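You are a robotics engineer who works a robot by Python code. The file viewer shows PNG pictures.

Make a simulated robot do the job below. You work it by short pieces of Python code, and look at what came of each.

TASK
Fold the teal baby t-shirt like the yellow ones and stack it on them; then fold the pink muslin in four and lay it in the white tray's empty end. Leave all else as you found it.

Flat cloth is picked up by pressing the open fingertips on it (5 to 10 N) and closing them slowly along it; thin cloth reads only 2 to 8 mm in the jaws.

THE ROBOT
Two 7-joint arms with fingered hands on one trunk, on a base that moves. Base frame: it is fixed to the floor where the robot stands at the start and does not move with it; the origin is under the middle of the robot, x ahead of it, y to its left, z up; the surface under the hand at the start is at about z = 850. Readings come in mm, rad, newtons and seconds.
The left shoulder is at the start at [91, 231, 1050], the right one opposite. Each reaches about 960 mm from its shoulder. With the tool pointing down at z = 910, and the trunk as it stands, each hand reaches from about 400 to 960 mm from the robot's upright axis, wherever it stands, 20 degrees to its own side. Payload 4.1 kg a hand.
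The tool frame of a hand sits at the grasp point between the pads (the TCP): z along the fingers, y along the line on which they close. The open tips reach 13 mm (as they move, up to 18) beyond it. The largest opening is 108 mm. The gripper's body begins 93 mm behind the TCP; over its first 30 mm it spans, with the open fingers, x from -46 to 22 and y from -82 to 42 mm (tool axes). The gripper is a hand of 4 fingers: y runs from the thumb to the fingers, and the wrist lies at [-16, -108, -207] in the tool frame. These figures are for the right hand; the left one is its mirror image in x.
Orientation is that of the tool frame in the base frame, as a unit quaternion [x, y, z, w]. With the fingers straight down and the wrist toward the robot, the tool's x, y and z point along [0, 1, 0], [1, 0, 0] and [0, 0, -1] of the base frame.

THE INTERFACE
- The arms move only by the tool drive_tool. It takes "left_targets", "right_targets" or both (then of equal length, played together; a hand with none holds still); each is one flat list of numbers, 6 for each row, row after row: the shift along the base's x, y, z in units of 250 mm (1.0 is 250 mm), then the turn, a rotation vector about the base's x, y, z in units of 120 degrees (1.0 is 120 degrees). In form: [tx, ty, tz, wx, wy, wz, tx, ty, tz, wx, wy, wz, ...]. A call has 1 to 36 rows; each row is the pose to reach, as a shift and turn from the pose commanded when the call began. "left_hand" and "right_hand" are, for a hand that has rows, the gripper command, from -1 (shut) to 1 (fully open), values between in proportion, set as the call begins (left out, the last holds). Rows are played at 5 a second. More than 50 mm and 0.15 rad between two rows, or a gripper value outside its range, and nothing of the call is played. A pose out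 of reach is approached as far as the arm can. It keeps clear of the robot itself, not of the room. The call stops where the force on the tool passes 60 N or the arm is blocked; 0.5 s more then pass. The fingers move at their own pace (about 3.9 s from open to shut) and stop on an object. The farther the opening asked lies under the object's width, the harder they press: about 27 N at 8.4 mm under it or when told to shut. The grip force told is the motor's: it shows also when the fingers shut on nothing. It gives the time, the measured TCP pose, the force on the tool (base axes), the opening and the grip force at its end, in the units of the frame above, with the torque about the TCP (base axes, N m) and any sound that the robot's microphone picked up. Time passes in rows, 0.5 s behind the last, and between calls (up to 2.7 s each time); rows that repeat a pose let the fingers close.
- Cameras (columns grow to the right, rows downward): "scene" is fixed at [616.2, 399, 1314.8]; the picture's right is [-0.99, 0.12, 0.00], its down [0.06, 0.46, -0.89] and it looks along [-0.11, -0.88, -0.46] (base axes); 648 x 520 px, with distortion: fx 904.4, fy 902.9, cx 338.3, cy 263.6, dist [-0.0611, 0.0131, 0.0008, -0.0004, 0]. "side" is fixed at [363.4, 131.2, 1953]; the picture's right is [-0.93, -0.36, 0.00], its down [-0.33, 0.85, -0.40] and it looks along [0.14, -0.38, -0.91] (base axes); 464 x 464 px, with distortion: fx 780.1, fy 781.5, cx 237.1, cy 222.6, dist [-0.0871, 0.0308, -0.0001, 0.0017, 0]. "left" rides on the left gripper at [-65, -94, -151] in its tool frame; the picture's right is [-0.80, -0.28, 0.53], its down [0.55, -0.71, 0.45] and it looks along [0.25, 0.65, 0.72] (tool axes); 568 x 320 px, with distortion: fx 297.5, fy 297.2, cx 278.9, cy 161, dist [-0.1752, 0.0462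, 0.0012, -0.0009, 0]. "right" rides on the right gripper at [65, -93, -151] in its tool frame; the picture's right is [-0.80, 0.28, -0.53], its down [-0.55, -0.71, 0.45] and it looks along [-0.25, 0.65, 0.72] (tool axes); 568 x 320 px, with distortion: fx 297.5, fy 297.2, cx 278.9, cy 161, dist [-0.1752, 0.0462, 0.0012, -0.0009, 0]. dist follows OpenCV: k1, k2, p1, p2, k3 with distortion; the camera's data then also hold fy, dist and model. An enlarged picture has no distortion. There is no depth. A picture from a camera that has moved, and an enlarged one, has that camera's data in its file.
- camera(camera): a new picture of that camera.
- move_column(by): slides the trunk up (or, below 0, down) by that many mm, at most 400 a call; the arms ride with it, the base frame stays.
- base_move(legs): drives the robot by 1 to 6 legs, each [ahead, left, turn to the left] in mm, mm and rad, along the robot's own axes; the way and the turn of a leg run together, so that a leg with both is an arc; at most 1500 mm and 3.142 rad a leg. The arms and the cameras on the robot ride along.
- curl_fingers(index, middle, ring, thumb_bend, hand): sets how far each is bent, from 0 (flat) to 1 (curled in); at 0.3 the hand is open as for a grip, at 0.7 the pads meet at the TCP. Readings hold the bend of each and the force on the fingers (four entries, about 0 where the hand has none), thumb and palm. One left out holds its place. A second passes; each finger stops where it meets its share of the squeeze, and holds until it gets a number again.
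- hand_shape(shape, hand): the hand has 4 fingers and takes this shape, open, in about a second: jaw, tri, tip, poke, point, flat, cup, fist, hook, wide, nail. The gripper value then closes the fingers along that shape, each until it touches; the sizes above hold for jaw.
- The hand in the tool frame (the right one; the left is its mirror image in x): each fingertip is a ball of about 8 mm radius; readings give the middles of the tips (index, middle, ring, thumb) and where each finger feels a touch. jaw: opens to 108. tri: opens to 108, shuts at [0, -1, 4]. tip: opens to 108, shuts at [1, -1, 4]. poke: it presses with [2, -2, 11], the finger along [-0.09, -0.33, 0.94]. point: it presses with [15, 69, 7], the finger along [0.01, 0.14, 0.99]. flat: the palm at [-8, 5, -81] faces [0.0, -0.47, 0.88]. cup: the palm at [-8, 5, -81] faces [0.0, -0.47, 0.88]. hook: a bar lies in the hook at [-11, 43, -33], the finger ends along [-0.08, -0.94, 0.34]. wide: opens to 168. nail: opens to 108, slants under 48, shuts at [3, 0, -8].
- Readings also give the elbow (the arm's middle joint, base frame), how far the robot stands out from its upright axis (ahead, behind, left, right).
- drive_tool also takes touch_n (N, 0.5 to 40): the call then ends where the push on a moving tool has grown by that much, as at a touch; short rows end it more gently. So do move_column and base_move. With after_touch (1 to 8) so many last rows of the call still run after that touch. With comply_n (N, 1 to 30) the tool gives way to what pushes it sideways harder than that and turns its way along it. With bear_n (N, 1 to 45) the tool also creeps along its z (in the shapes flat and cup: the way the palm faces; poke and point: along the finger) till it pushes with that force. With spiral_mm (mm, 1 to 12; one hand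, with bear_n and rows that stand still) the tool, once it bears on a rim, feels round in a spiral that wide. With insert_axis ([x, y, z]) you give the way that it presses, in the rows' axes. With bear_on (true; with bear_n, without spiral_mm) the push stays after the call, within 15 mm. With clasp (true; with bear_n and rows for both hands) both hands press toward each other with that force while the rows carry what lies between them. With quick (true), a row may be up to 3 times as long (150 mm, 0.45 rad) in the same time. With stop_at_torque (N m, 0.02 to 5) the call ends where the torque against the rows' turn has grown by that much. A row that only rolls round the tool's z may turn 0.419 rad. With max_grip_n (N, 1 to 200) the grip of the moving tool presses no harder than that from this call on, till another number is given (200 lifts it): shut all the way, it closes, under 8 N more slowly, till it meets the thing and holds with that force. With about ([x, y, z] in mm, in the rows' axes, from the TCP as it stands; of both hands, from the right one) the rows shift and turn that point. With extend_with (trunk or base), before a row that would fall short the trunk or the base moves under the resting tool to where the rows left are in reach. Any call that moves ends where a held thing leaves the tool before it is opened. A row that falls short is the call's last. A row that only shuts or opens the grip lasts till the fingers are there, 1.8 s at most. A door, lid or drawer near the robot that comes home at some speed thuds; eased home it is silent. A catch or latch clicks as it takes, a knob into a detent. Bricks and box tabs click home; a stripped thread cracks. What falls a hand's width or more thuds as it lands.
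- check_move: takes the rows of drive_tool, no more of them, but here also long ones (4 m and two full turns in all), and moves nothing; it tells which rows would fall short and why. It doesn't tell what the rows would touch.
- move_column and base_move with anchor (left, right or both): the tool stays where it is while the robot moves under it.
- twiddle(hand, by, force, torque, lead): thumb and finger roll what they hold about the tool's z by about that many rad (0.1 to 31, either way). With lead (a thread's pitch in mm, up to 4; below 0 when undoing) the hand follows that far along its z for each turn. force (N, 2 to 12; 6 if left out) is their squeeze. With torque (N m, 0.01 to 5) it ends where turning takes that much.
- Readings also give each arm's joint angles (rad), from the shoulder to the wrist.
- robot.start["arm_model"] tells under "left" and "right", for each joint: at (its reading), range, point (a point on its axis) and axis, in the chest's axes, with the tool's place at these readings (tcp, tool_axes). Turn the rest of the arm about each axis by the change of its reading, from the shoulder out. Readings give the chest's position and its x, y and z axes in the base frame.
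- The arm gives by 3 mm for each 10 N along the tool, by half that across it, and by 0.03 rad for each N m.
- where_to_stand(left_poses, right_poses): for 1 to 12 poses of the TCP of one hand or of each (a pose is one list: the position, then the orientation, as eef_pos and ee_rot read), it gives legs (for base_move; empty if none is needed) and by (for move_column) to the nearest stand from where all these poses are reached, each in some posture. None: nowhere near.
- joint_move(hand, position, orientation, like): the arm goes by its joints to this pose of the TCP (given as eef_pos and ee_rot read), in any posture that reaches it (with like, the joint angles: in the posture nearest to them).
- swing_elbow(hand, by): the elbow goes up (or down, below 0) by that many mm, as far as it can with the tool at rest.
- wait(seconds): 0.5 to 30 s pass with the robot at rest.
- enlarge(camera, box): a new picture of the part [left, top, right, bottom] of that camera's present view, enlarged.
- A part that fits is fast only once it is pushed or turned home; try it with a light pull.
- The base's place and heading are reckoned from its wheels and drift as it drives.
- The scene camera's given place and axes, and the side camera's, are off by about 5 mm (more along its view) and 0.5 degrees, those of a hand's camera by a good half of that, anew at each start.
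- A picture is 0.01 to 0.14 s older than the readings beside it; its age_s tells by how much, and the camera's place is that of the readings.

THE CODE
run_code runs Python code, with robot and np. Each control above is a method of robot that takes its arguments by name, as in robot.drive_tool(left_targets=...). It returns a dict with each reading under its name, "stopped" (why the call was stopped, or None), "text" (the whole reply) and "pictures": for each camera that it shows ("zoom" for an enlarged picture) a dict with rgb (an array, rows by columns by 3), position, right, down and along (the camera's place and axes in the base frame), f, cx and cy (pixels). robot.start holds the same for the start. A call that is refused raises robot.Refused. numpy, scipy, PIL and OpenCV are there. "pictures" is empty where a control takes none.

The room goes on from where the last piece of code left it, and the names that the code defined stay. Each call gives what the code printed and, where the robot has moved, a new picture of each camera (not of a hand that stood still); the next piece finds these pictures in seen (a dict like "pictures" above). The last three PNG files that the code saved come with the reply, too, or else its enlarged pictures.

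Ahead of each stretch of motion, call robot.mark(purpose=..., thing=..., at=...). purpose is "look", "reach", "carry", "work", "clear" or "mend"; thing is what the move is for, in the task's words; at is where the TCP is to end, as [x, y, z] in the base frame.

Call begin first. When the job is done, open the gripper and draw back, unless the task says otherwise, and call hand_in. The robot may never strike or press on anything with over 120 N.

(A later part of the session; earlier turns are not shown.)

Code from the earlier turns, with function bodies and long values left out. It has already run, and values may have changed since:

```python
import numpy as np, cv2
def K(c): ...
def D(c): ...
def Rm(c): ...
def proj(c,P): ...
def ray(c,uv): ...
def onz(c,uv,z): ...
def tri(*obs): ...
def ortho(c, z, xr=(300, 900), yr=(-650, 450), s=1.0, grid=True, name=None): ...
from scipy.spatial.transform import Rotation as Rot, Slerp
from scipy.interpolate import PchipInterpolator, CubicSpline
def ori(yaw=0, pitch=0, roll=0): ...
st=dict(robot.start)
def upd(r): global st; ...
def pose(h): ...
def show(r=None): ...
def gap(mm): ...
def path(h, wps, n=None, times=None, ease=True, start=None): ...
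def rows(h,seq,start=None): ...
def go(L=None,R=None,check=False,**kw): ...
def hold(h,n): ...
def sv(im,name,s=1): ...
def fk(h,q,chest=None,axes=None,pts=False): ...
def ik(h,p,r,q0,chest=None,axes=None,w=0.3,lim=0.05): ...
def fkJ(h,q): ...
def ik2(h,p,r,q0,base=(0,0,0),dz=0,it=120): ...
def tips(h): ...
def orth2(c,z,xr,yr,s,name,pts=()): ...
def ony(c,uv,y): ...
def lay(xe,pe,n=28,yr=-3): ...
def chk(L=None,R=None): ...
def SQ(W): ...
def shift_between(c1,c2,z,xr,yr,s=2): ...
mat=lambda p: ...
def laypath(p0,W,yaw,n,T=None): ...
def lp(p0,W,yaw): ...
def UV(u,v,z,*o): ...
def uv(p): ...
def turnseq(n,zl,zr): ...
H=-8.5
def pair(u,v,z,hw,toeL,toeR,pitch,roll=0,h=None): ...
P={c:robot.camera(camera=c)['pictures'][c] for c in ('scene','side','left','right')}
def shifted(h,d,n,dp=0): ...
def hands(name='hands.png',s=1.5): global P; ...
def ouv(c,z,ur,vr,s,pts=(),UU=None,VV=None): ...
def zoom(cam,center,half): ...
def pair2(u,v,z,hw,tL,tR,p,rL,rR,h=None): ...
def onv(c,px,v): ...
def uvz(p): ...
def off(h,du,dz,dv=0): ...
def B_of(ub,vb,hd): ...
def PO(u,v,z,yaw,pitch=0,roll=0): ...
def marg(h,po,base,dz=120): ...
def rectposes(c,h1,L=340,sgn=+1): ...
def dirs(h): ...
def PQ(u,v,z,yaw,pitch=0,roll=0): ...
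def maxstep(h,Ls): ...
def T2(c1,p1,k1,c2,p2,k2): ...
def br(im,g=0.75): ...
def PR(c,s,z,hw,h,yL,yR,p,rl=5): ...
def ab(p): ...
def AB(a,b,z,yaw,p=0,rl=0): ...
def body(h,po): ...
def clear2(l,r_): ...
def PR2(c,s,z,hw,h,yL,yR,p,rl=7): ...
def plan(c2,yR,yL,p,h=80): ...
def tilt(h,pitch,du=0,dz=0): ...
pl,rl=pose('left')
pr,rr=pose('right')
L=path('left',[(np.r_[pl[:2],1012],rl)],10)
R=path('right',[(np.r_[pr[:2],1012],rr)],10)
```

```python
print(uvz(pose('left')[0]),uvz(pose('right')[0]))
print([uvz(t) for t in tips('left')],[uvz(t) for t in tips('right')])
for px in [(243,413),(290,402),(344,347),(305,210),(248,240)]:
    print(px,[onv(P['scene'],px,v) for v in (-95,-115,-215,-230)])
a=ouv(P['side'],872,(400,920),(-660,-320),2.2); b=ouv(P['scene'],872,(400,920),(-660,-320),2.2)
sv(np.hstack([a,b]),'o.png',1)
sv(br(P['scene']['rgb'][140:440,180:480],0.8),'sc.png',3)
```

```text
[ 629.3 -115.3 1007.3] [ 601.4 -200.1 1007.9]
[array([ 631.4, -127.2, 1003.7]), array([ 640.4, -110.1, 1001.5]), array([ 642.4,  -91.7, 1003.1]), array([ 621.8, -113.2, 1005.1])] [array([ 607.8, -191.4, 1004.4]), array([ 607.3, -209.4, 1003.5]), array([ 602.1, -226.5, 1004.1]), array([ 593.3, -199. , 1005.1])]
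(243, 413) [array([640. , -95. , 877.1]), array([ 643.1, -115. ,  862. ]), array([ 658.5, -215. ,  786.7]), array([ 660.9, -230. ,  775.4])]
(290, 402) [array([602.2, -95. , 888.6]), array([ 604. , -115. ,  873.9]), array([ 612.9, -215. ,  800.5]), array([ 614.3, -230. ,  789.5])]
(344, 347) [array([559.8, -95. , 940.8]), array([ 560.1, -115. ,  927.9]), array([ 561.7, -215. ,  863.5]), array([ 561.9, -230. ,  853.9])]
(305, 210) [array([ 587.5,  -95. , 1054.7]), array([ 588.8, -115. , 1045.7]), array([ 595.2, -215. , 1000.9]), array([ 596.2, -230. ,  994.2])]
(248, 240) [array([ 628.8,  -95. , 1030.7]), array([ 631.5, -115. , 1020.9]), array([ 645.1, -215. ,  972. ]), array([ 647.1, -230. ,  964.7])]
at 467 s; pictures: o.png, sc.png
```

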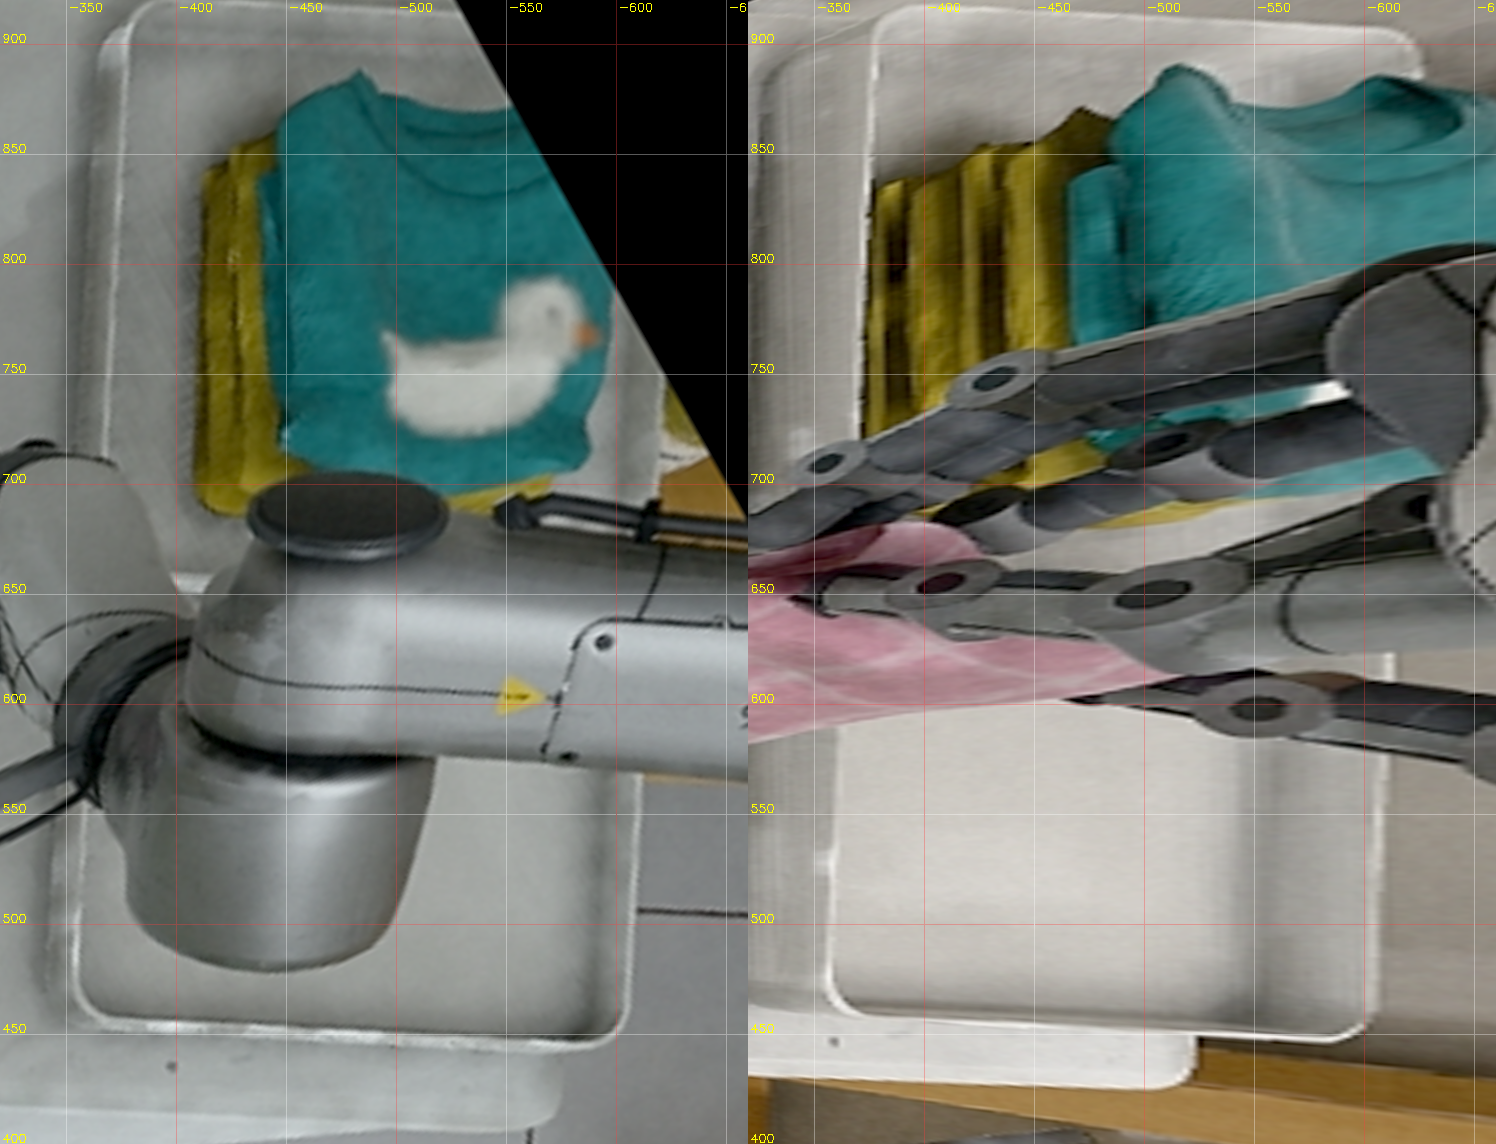

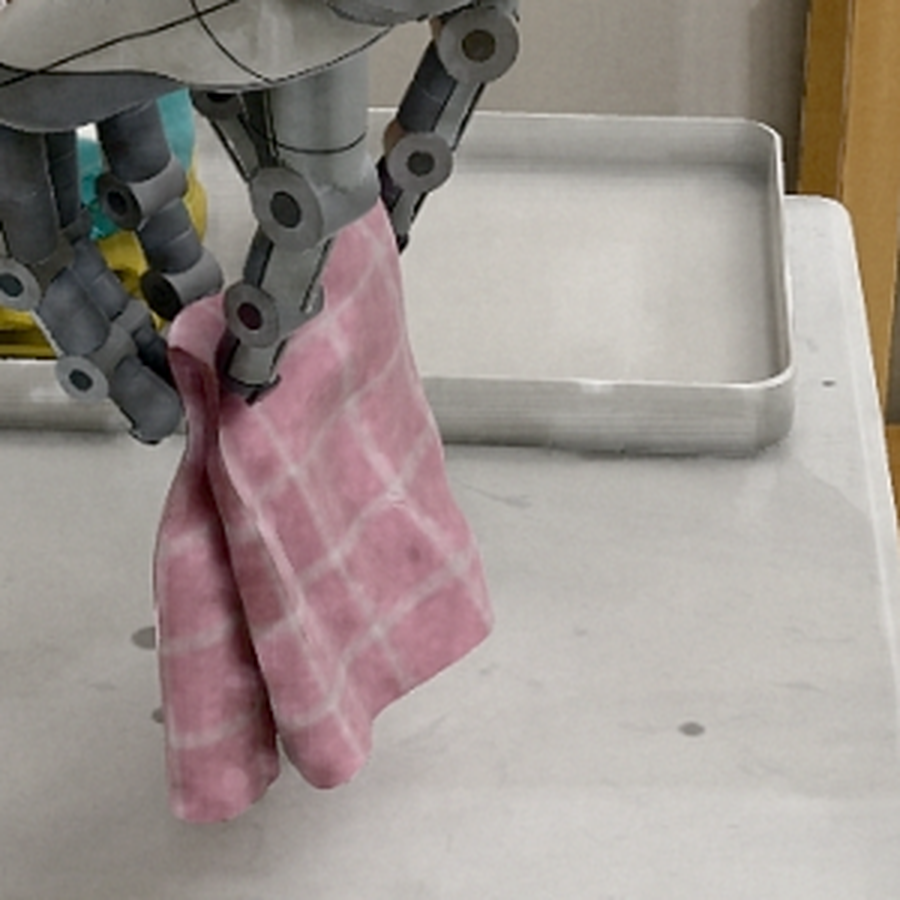

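```python
ht=-2.7; ct=(551,-484)
def W(s,z,p,hw=46.5,tL=11,tR=13,rl=8.5,dv=0): return PR((ct[0],ct[1]+dv),s,z,hw,ht,ht-tL,ht+tR,p,rl)
for s,z,p in [(-110,1000,0),(-110,1000,-10),(-110,1000,-20),(-95,995,-10),(-95,995,-20),(-50,965,-10),(-50,965,-20),(0,925,-15),(0,925,-25),(50,885,-15),(50,885,-25)]:
    l,r_=W(s,z,p)
    print(s,z,p,round(clear2(l,r_),1),chk([l],[r_])[:330].replace('\n',' '))
print(round(clear2(pose('left'),pose('right')),1))
print({k:v for k,v in st.items() if 'elbow' in k or 'chest' in k or 'column' in k or 'base' in k})
```

```text
-110 1000 0 5.6 every row is in reach
-110 1000 -10 -6.5 every row is in reach
-110 1000 -20 -19.3 every row is in reach
-95 995 -10 -6.5 every row is in reach
-95 995 -20 -19.3 every row is in reach
-50 965 -10 -6.5 every row is in reach
-50 965 -20 -19.3 every row is in reach
0 925 -15 -12.8 every row is in reach
0 925 -25 -25.9 every row is in reach
50 885 -15 -12.8 every row is in reach
50 885 -25 -25.9 every row is in reach
5.5
{'left_elbow': [367.0, 153.0, 1334.0], 'right_elbow': [344.0, -572.0, 1396.0], 'chest position': [-13.2, -292.1, 1144.0], 'chest axes': [[0.9862, -0.1653, -0.0041], [0.1652, 0.9863, -0.0015], [0.0043, 0.0008, 1.0]]}
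at 467 s; pictures: scene, side
```

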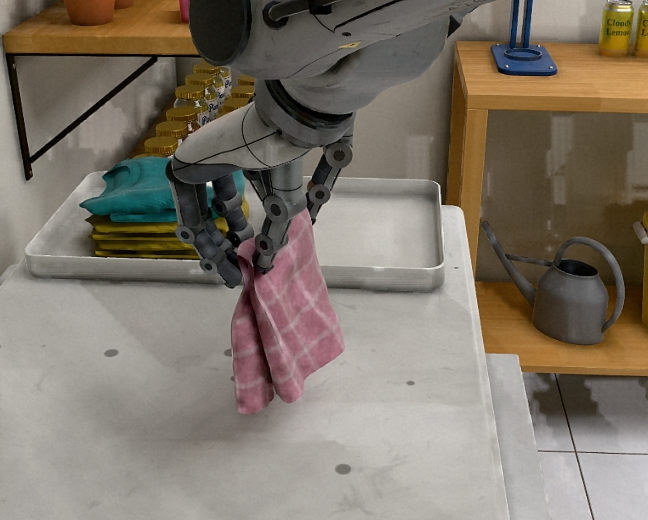

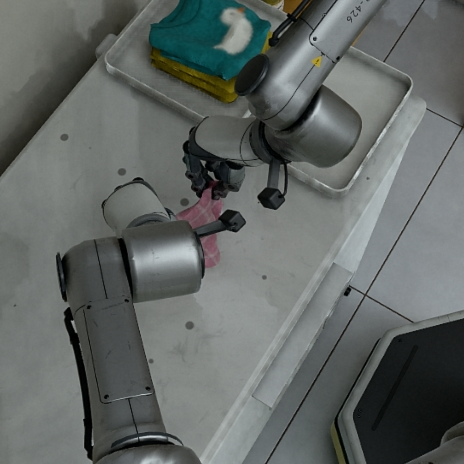

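```python
pl0,rl0=pose('left'); pr0,rr0=pose('right')
dl=uv(pl0)-uv(pr0); hc=np.degrees(np.arctan2(-dl[0],dl[1])); print('pair heading',hc,np.linalg.norm(dl))
Rc=Rot.from_euler('z',H+hc,degrees=True)
relL=Rc.inv()*rl0; relR=Rc.inv()*rr0
def RG(u,v,z,h,p,hw):
    Rp=Rot.from_euler('z',H+h,degrees=True)*Rot.from_euler('y',-p,degrees=True)
    c=np.array(UV(u,v,z)); lat=Rp.apply([0,1,0])
    return (c+hw*lat,Rp*relL),(c-hw*lat,Rp*relR)
def W(s,z,p,hw=47,dv=0):
    d,l=dirs(ht); c=np.array(ct)+s*d+dv*l
    return RG(c[0],c[1],z,ht,p,hw)
def boxd(p,lo,hi): 
    q=uvz(p); return np.linalg.norm(np.maximum(0,np.maximum(np.array(lo)-q,q-np.array(hi))))
OB={'stack':((686,-565,850),(880,-405,935)),'shelf':((685,-1500,1028),(1000,-600,1060)),'divider':((645,-612,850),(660,-362,873)),'nrim':((445,-605,850),(458,-355,873)),'lrim':((450,-366,850),(660,-352,873)),'rrim':((450,-615,850),(660,-602,873))}
def room(l,r_): return {k:round(min(boxd(c,*v)-rad for h,po in(('left',l),('right',r_)) for c,rad in body(h,po))) for k,v in OB.items()}
for s,z,p in [(-115,1000,0),(-95,995,-5),(-50,965,-10),(0,925,-15),(50,882,-15),(50,882,-25),(50,882,-35),(85,895,-15),(85,895,-25)]:
    l,r_=W(s,z,p)
    print(s,z,p,round(clear2(l,r_),1),room(l,r_),chk([l],[r_])[:200].replace('\n',' '))
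```

```text
pair heading -18.21169328451768 89.27177605492118
-115 1000 0 10.2 {'stack': 200, 'shelf': 193, 'divider': 203, 'nrim': 107, 'lrim': 123, 'rrim': 129} every row is in reach
-95 995 -5 10.2 {'stack': 175, 'shelf': 168, 'divider': 180, 'nrim': 102, 'lrim': 119, 'rrim': 123} every row is in reach
-50 965 -10 10.2 {'stack': 118, 'shelf': 119, 'divider': 124, 'nrim': 81, 'lrim': 95, 'rrim': 98} every row is in reach
0 925 -15 10.2 {'stack': 55, 'shelf': 73, 'divider': 58, 'nrim': 85, 'lrim': 68, 'rrim': 68} every row is in reach
50 882 -15 10.2 {'stack': 2, 'shelf': 48, 'divider': 5, 'nrim': 113, 'lrim': 49, 'rrim': 47} every row is in reach
50 882 -25 10.2 {'stack': -10, 'shelf': 35, 'divider': -4, 'nrim': 121, 'lrim': 44, 'rrim': 40} every row is in reach
50 882 -35 10.2 {'stack': -19, 'shelf': 9, 'divider': -14, 'nrim': 121, 'lrim': 37, 'rrim': 32} every row is in reach
85 895 -15 10.2 {'stack': -25, 'shelf': 14, 'divider': 3, 'nrim': 150, 'lrim': 58, 'rrim': 51} every row is in reach
85 895 -25 10.2 {'stack': -25, 'shelf': 0, 'divider': 3, 'nrim': 157, 'lrim': 58, 'rrim': 51} every row is in reach
at 467 s; pictures: scene, side
```

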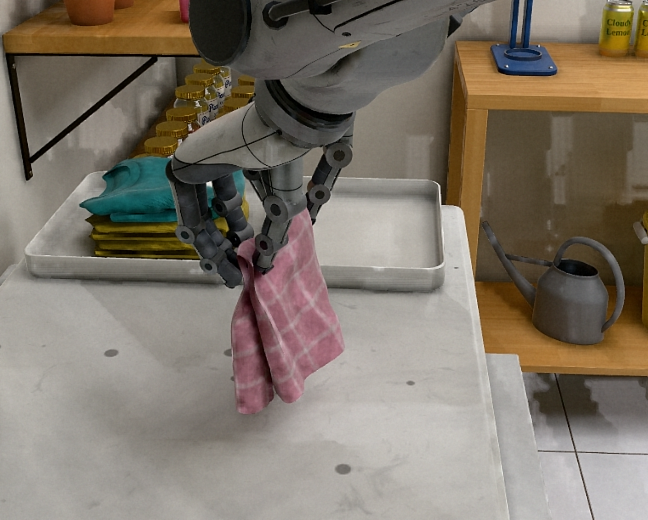

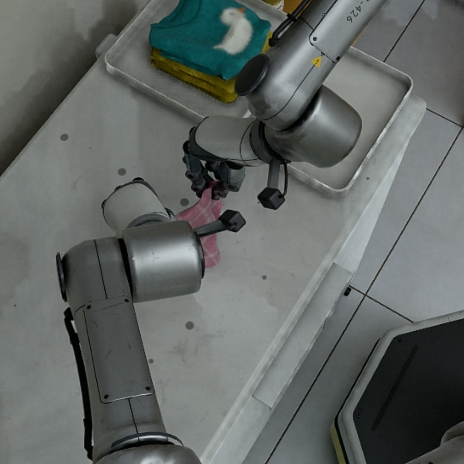

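```python
def seq(keys,times,n,ease=True):
    L=path('left',[k[0] for k in keys],n,times=times,ease=ease); R=path('right',[k[1] for k in keys],n,times=times,ease=ease); return L,R
# key poses as (u,v,z,heading,pitch,hw), interpolated as one rigid pair
def rigid(keys,times,n):
    K=np.array(keys,float); t=np.array(times,float); t/=t[-1]
    x=np.arange(1,n+1)/n; x=0.55*x+0.45*(0.5-0.5*np.cos(np.pi*x))
    Q=PchipInterpolator(t,K)(np.clip(x,0,1)); ps=[RG(*q) for q in Q]
    return [p[0] for p in ps],[p[1] for p in ps],Q
def S(s,z,p,hw=46,dv=0):
    d,l=dirs(ht); c=np.array(ct)+s*d+dv*l; return (c[0],c[1],z,ht,p,hw)
c0=(uv(pl0)+uv(pr0))/2
keys=[(c0[0],c0[1],1007.6,hc,0,44.6),(520,-300,1022,-10,0,45.5),(440,-440,1016,-4,0,46),S(-122,1000,0),S(-88,982,-3),S(-50,958,-6),S(0,924,-10),S(22,905,-12)]
L,R,Q=rigid(keys,[0,150,300,385,455,525,620,670],27)
print(np.round(Q,0)); print(maxstep('left',L),maxstep('right',R),min(clear2(a,b) for a,b in zip(L,R)))
m=chk(L,R); print(m)
if m.startswith('every row'):
    robot.mark(purpose='carry',thing="pink muslin (to the white tray's empty end)",at=[float(x) for x in L[-1][0]])
    go(L,R)
    hands()
    sv(zoom('scene',UV(560,-480,900),110)['rgb'],'z1.png',1.5)
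```

```text
[[ 6.050e+02 -1.720e+02  1.010e+03 -1.700e+01  0.000e+00  4.500e+01]
 [ 5.940e+02 -1.880e+02  1.012e+03 -1.600e+01  0.000e+00  4.500e+01]
 [ 5.820e+02 -2.050e+02  1.015e+03 -1.500e+01  0.000e+00  4.500e+01]
 [ 5.680e+02 -2.250e+02  1.017e+03 -1.400e+01  0.000e+00  4.500e+01]
 [ 5.540e+02 -2.460e+02  1.020e+03 -1.300e+01  0.000e+00  4.500e+01]
 [ 5.390e+02 -2.690e+02  1.021e+03 -1.200e+01  0.000e+00  4.500e+01]
 [ 5.240e+02 -2.930e+02  1.022e+03 -1.000e+01  0.000e+00  4.500e+01]
 [ 5.080e+02 -3.190e+02  1.022e+03 -9.000e+00  0.000e+00  4.600e+01]
 [ 4.900e+02 -3.490e+02  1.021e+03 -8.000e+00  0.000e+00  4.600e+01]
 [ 4.710e+02 -3.790e+02  1.020e+03 -6.000e+00  0.000e+00  4.600e+01]
 [ 4.550e+02 -4.080e+02  1.019e+03 -5.000e+00  0.000e+00  4.600e+01]
 [ 4.430e+02 -4.330e+02  1.017e+03 -4.000e+00  0.000e+00  4.600e+01]
 [ 4.360e+02 -4.520e+02  1.014e+03 -4.000e+00  0.000e+00  4.600e+01]
 [ 4.310e+02 -4.690e+02  1.008e+03 -3.000e+00  0.000e+00  4.600e+01]
 [ 4.290e+02 -4.780e+02  1.001e+03 -3.000e+00  0.000e+00  4.600e+01]
 [ 4.370e+02 -4.790e+02  9.940e+02 -3.000e+00 -1.000e+00  4.600e+01]
 [ 4.560e+02 -4.800e+02  9.860e+02 -3.000e+00 -2.000e+00  4.600e+01]
 [ 4.720e+02 -4.800e+02  9.770e+02 -3.000e+00 -4.000e+00  4.600e+01]
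 [ 4.870e+02 -4.810e+02  9.670e+02 -3.000e+00 -5.000e+00  4.600e+01]
 [ 5.020e+02 -4.820e+02  9.570e+02 -3.000e+00 -6.000e+00  4.600e+01]
 [ 5.160e+02 -4.820e+02  9.480e+02 -3.000e+00 -7.000e+00  4.600e+01]
 [ 5.290e+02 -4.830e+02  9.400e+02 -3.000e+00 -8.000e+00  4.600e+01]
 [ 5.410e+02 -4.840e+02  9.320e+02 -3.000e+00 -9.000e+00  4.600e+01]
 [ 5.510e+02 -4.840e+02  9.240e+02 -3.000e+00 -1.000e+01  4.600e+01]
 [ 5.600e+02 -4.840e+02  9.170e+02 -3.000e+00 -1.100e+01  4.600e+01]
 [ 5.670e+02 -4.850e+02  9.110e+02 -3.000e+00 -1.100e+01  4.600e+01]
 [ 5.730e+02 -4.850e+02  9.050e+02 -3.000e+00 -1.200e+01  4.600e+01]]
(np.float64(35.9), 0.029) (np.float64(35.2), 0.029) 5.688574073309134
every row is in reach
stopped: None t 472.8
left [502.7, -522.3, 905.5] F [-1.2, -4.4, -0.9] gap 0.3 grip 13.5 ff [0.1, 0.1, 0.0, 0.0, 0.0, 0.0] q [ 1.95  0.4  -1.85  1.57 -1.64  0.81 -1.55]
right [485.8, -611.3, 904.6] F [-0.5, 5.0, 1.2] gap 0.0 grip 14.3 ff [0.1, 0.0, 0.1, 0.0, 0.1, 0.1] q [ 1.84  1.33 -2.14  1.92 -1.45  0.46 -2.5 ]
at 473 s; pictures: scene, right, left, side, hands.png, z1.png
```

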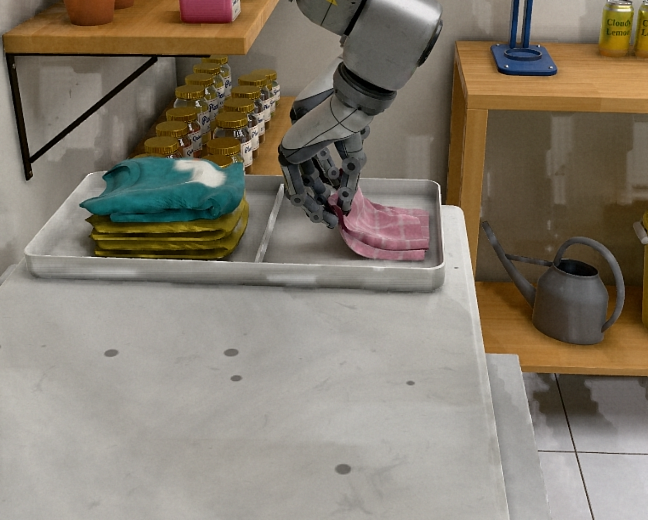

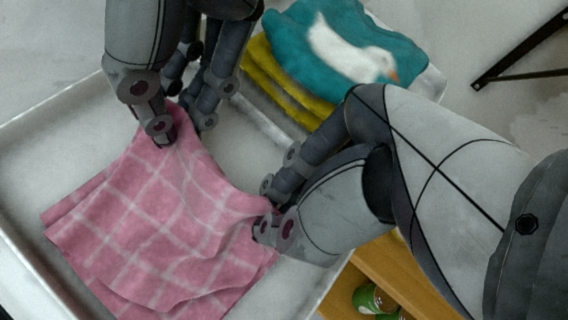

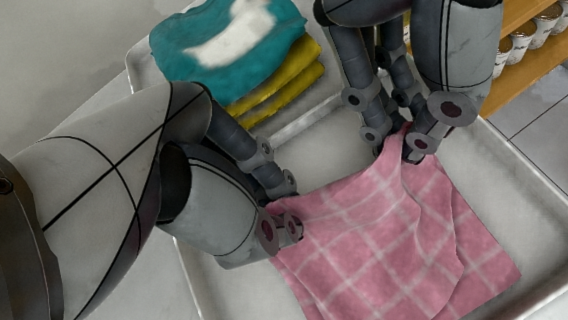

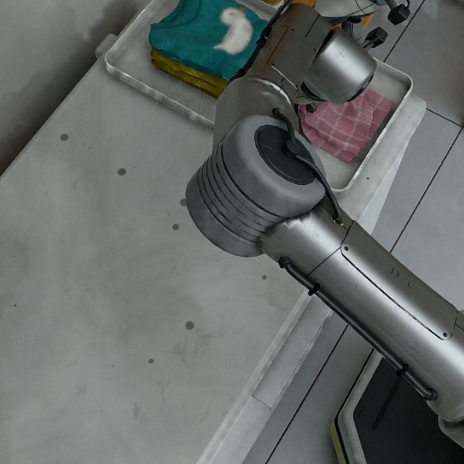

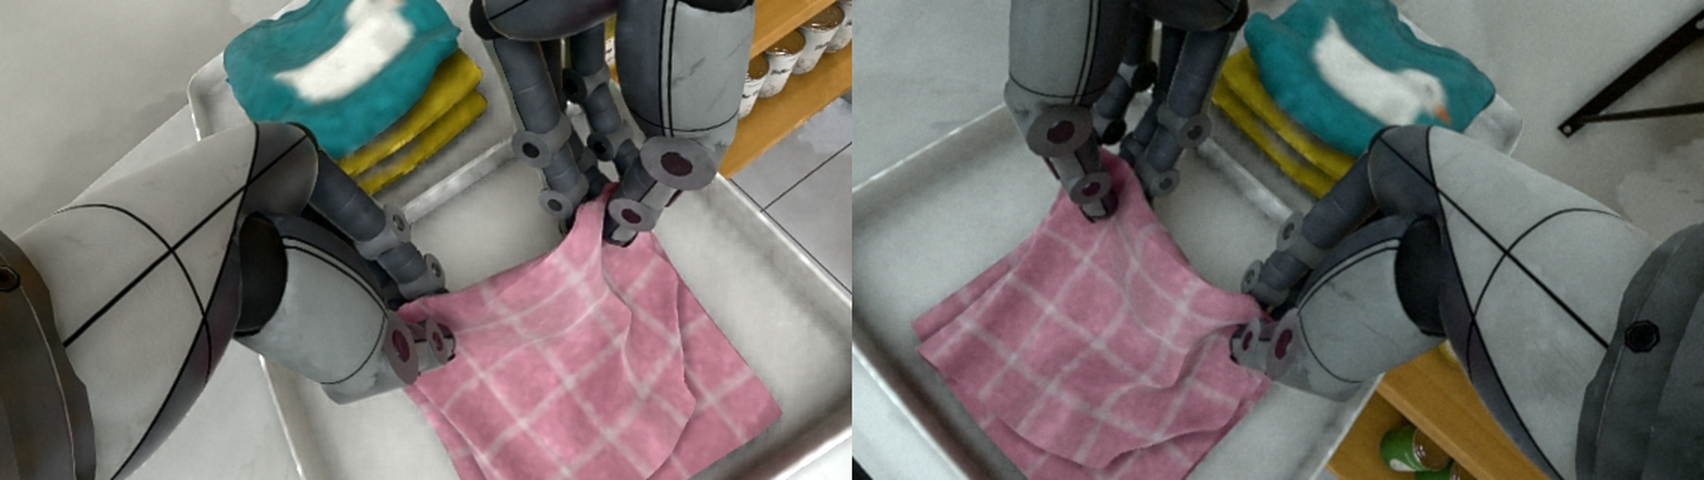

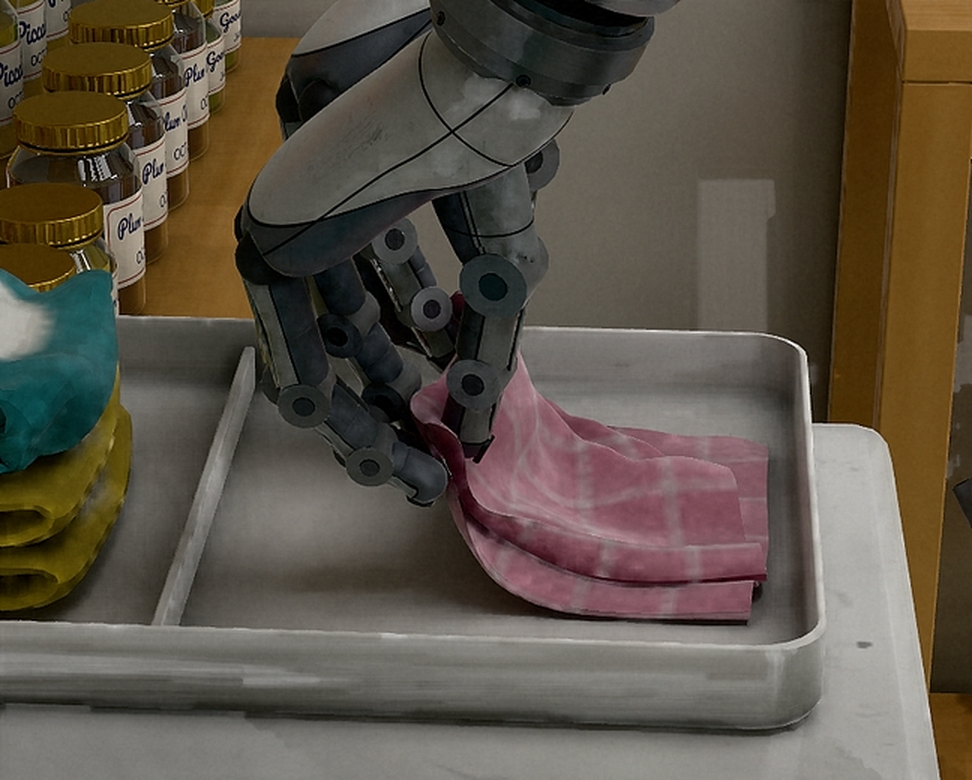

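```python
pts=list(tips('left'))+list(tips('right'))
ims=[ouv(P[c],860,(430,700),(-630,-340),2.2,pts) for c in ('left','right','side')]
sv(np.hstack(ims),'o.png',1)
z=zoom('side',UV(530,-490,865),60); sv(ouv(z,860,(430,700),(-630,-340),3.5,pts),'o2.png',1)
```

```text
at 473 s; pictures: o.png, o2.png
```

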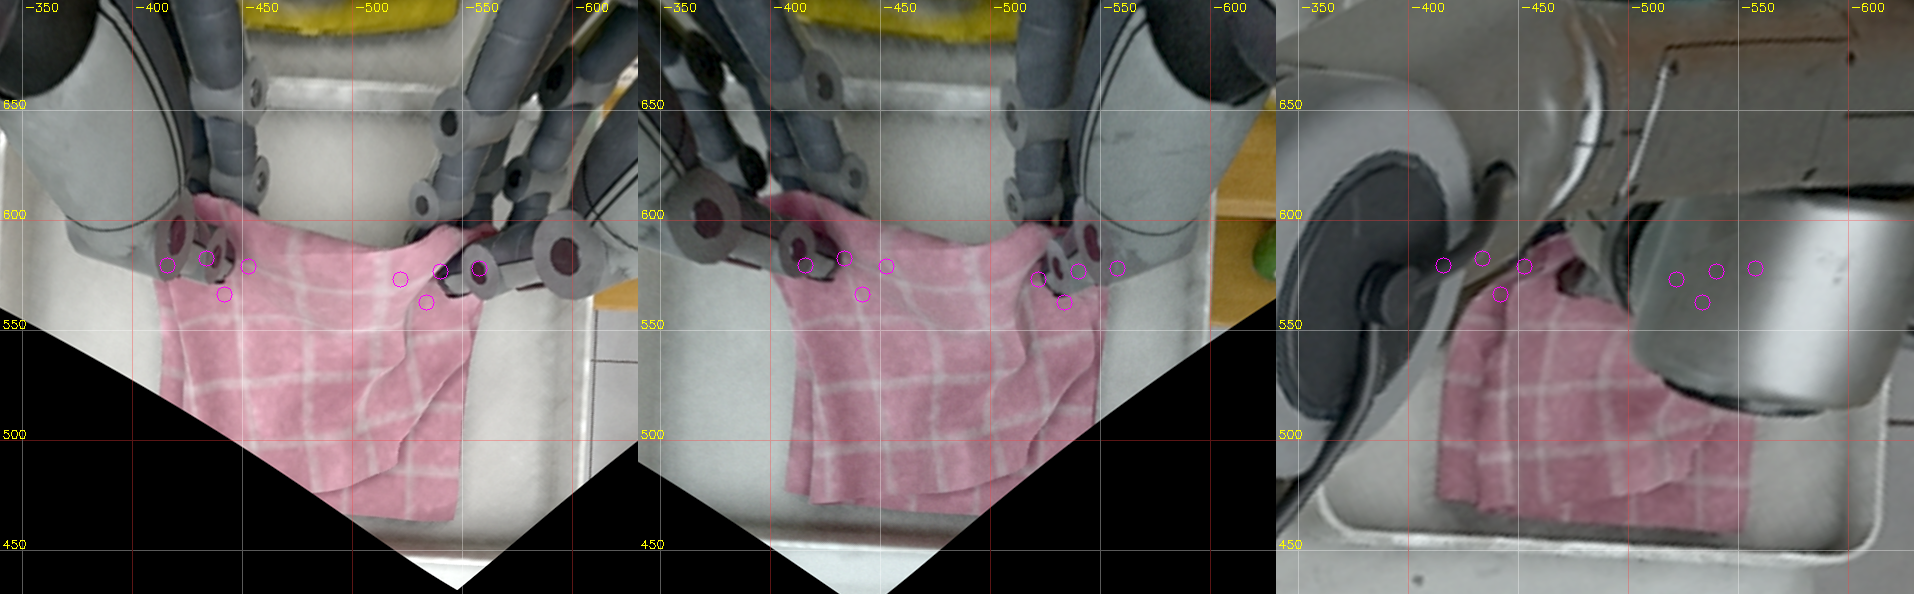

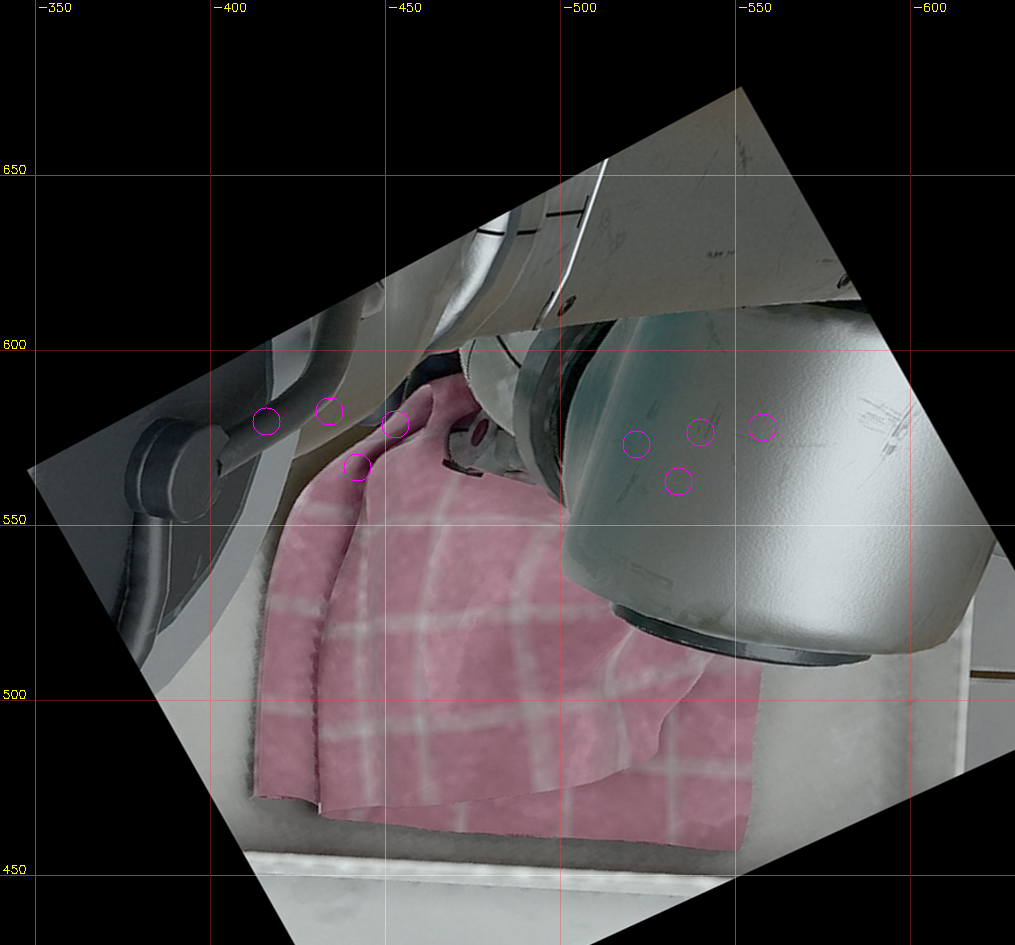

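```python
L,R,Q=rigid([S(22,905,-12),S(36,891,-12),S(46,879,-12)],[0,20,36],4)
print(room(L[-1],R[-1]),chk(L,R))
robot.mark(purpose='carry',thing="pink muslin (lay it in the white tray's empty end)",at=[float(x) for x in L[-1][0]])
go(L,R)
keys=[S(46,879,-12),S(47,879,-12),S(56,881,-9),S(66,888,-4),S(67,905,0),S(55,945,4)]
L,R,Q=rigid(keys,[0,2.5,4.5,6.5,8.5,11],11)
print(np.round(Q,0).tolist()); print([room(a,b)['stack'] for a,b in zip(L,R)],[room(a,b)['shelf'] for a,b in zip(L,R)],chk(L,R))
robot.mark(purpose='clear',thing='pink muslin',at=[float(x) for x in L[-1][0]])
go(L,R,left_hand=gap(28),right_hand=gap(28))
hands()
sv(zoom('scene',UV(560,-480,900),110)['rgb'],'z1.png',1.5)
pts=list(tips('left'))+list(tips('right'))
ims=[ouv(P[c],860,(430,700),(-630,-340),2.2,pts) for c in ('left','right','side')]
sv(np.hstack(ims),'o.png',1)
```

```text
{'stack': 9, 'shelf': 57, 'divider': 5, 'nrim': 104, 'lrim': 49, 'rrim': 47} every row is in reach
stopped: None t 474.1
left [527.6, -524.4, 878.5] F [-1.6, -5.4, 0.6] gap 0.3 grip 14.6 ff [0.0, 0.0, 0.1, 0.0, 0.0, 0.1] q [ 1.9   0.38 -1.88  1.48 -1.65  0.77 -1.6 ]
right [509.5, -613.6, 878.4] F [0.9, 3.5, 0.7] gap 0.0 grip 14.2 ff [0.0, 0.0, 0.1, 0.0, 0.1, 0.0] q [ 1.76  1.26 -2.12  1.83 -1.43  0.42 -2.53]
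[[597.0, -486.0, 879.0, -3.0, -12.0, 46.0], [597.0, -486.0, 879.0, -3.0, -12.0, 46.0], [598.0, -486.0, 879.0, -3.0, -12.0, 46.0], [602.0, -486.0, 880.0, -3.0, -11.0, 46.0], [609.0, -487.0, 882.0, -3.0, -8.0, 46.0], [616.0, -487.0, 886.0, -3.0, -5.0, 46.0], [618.0, -487.0, 894.0, -3.0, -2.0, 46.0], [618.0, -487.0, 905.0, -3.0, -0.0, 46.0], [616.0, -487.0, 918.0, -3.0, 2.0, 46.0], [611.0, -487.0, 932.0, -3.0, 3.0, 46.0], [606.0, -487.0, 945.0, -3.0, 4.0, 46.0]]
[9, 9, 8, 5, 0, -6, -6, -4, 5, 20, 34] [57, 57, 57, 55, 52, 49, 49, 42, 38, 37, 40] every row is in reach
stopped: None t 478.4
left [537.1, -521.8, 945.1] F [-1.0, -0.7, 0.0] gap 29.1 grip 0.0 ff [0.1, 0.0, 0.0, 0.1, 0.0, 0.0] q [ 2.09  0.4  -1.9   1.67 -1.95  0.84 -1.24]
right [519.0, -615.4, 945.1] F [-0.6, -1.3, -0.8] gap 28.5 grip 0.0 ff [0.1, 0.1, 0.0, 0.1, 0.0, 0.1] q [ 1.85  1.39 -1.99  2.03 -2.    0.5  -2.05]
at 478 s; pictures: scene, right, left, side, hands.png, z1.png, o.png
```

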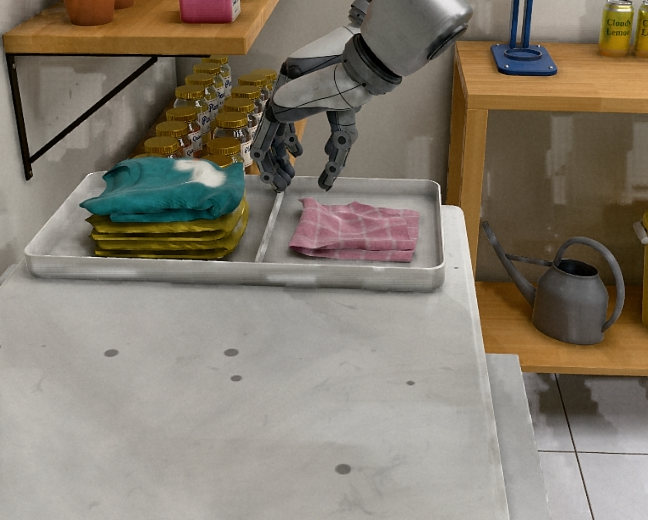

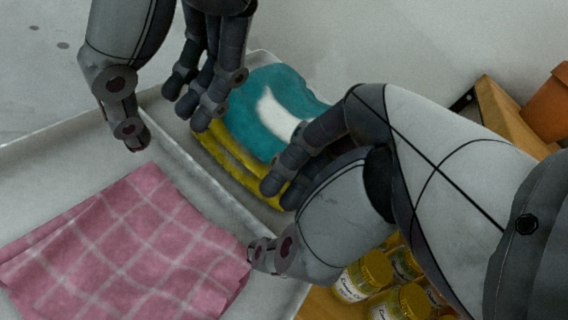

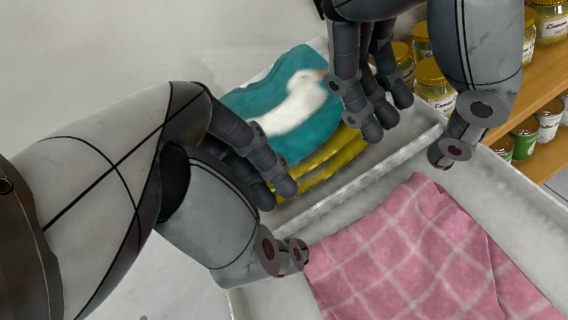

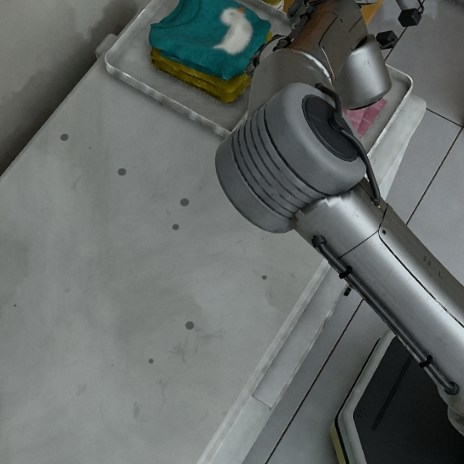

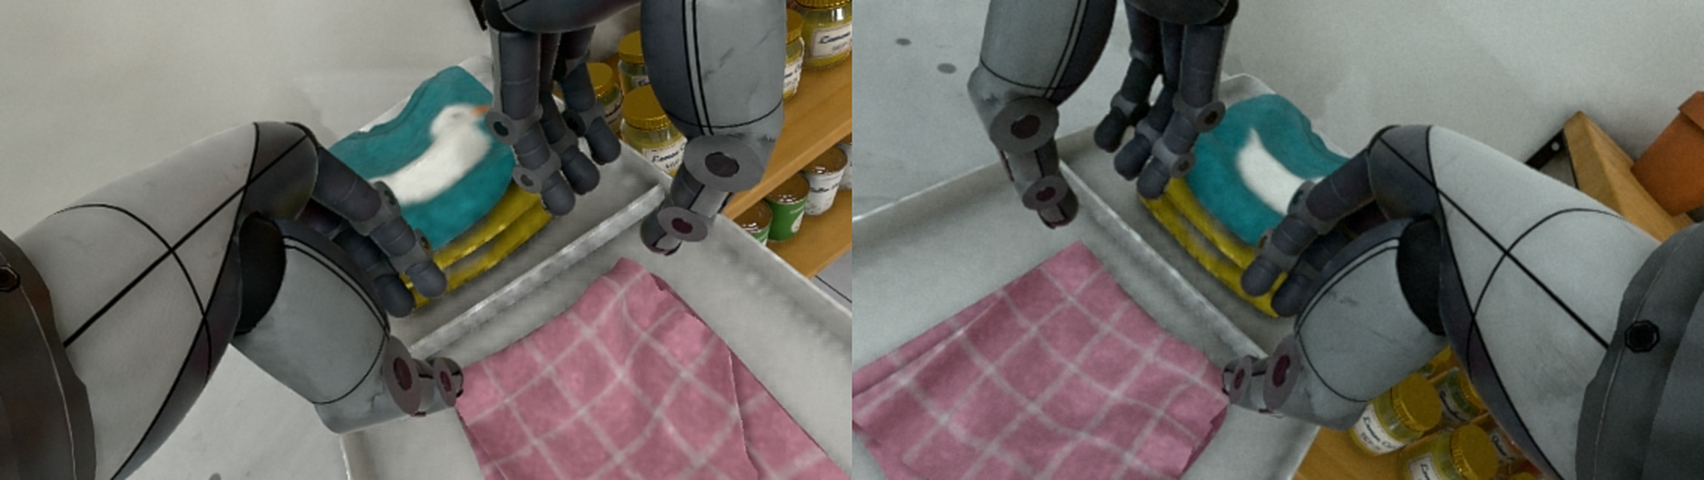

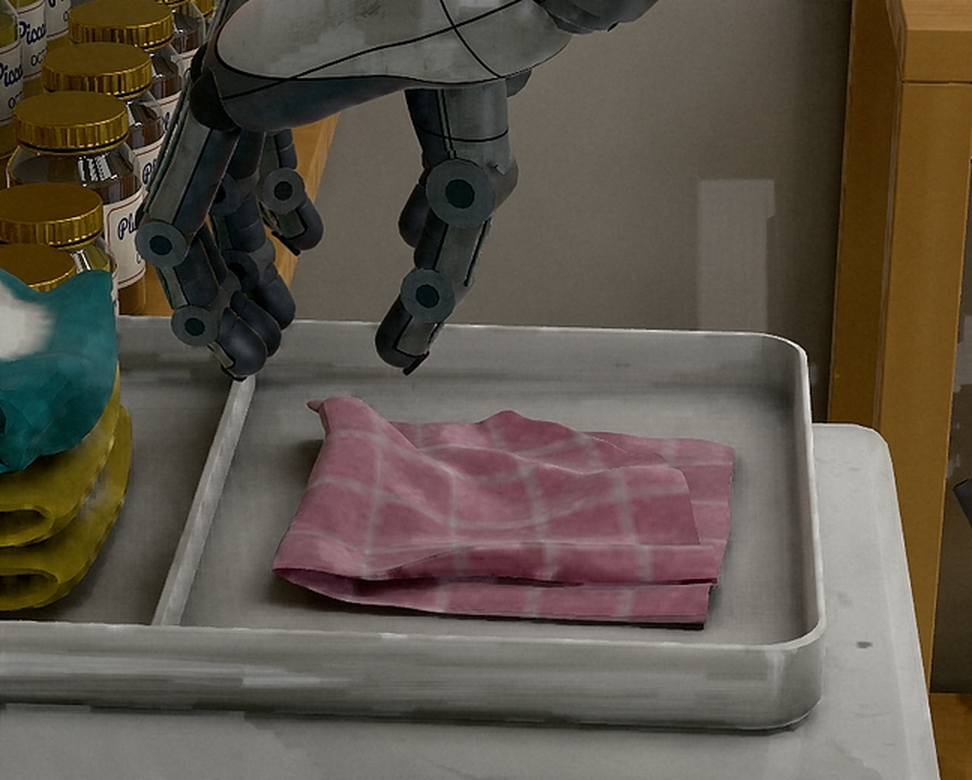

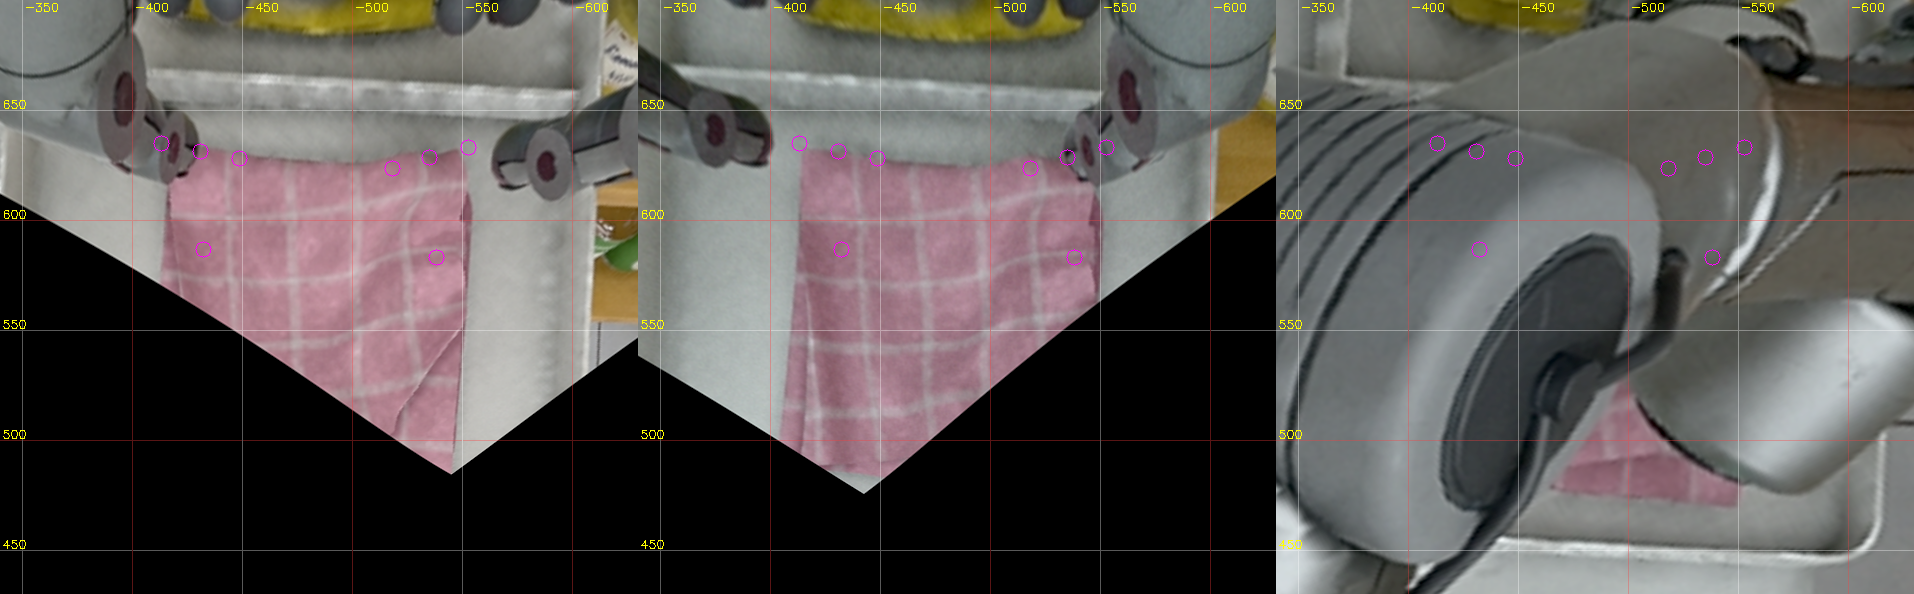

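```python
lT=PQ(450,-385,990,-9,0,-8.5); rT=PQ(445,-565,985,10,0,5)
L=path('left',[lT],8); R=path('right',[rT],8)
print(chk(L,R),min(clear2(a,b) for a,b in zip(L,R)),[room(a,b)['shelf'] for a,b in zip(L,R)])
robot.mark(purpose='clear',thing='pink muslin',at=[float(x) for x in rT[0]])
go(L,R,left_hand=gap(40),right_hand=gap(40))
hands()
zr=zoom('right',UV(530,-510,865),70); zl=zoom('left',UV(540,-490,865),70); zs=zoom('side',UV(545,-485,865),55); zc=zoom('scene',UV(545,-485,865),80)
sv(np.hstack([br(zr['rgb'],0.8),br(zl['rgb'],0.8)]),'z1.png',1.5)
sv(np.hstack([ouv(z,862,(450,660),(-590,-380),3) for z in (zr,zl,zs)]),'o.png',1)
sv(br(zc['rgb'],0.8),'z2.png',1.5)
```

```text
every row is in reach 15.010324708932693 [49, 63, 81, 103, 124, 143, 160, 172]
stopped: None t 480.5
left [389.0, -447.8, 989.8] F [-1.3, 0.7, 0.2] gap 40.2 grip 0.0 ff [0.0, 0.0, 0.1, 0.1, 0.0, 0.0] q [ 2.26  0.52 -1.78  2.14 -1.89  0.99 -0.95]
right [356.2, -624.5, 984.8] F [0.3, -2.0, -1.3] gap 39.3 grip 0.0 ff [0.1, 0.0, 0.0, 0.1, 0.0, 0.1] q [ 2.02  1.76 -2.    2.44 -1.87  0.82 -2.09]
at 481 s; pictures: scene, right, left, side, z1.png, o.png, z2.png
```

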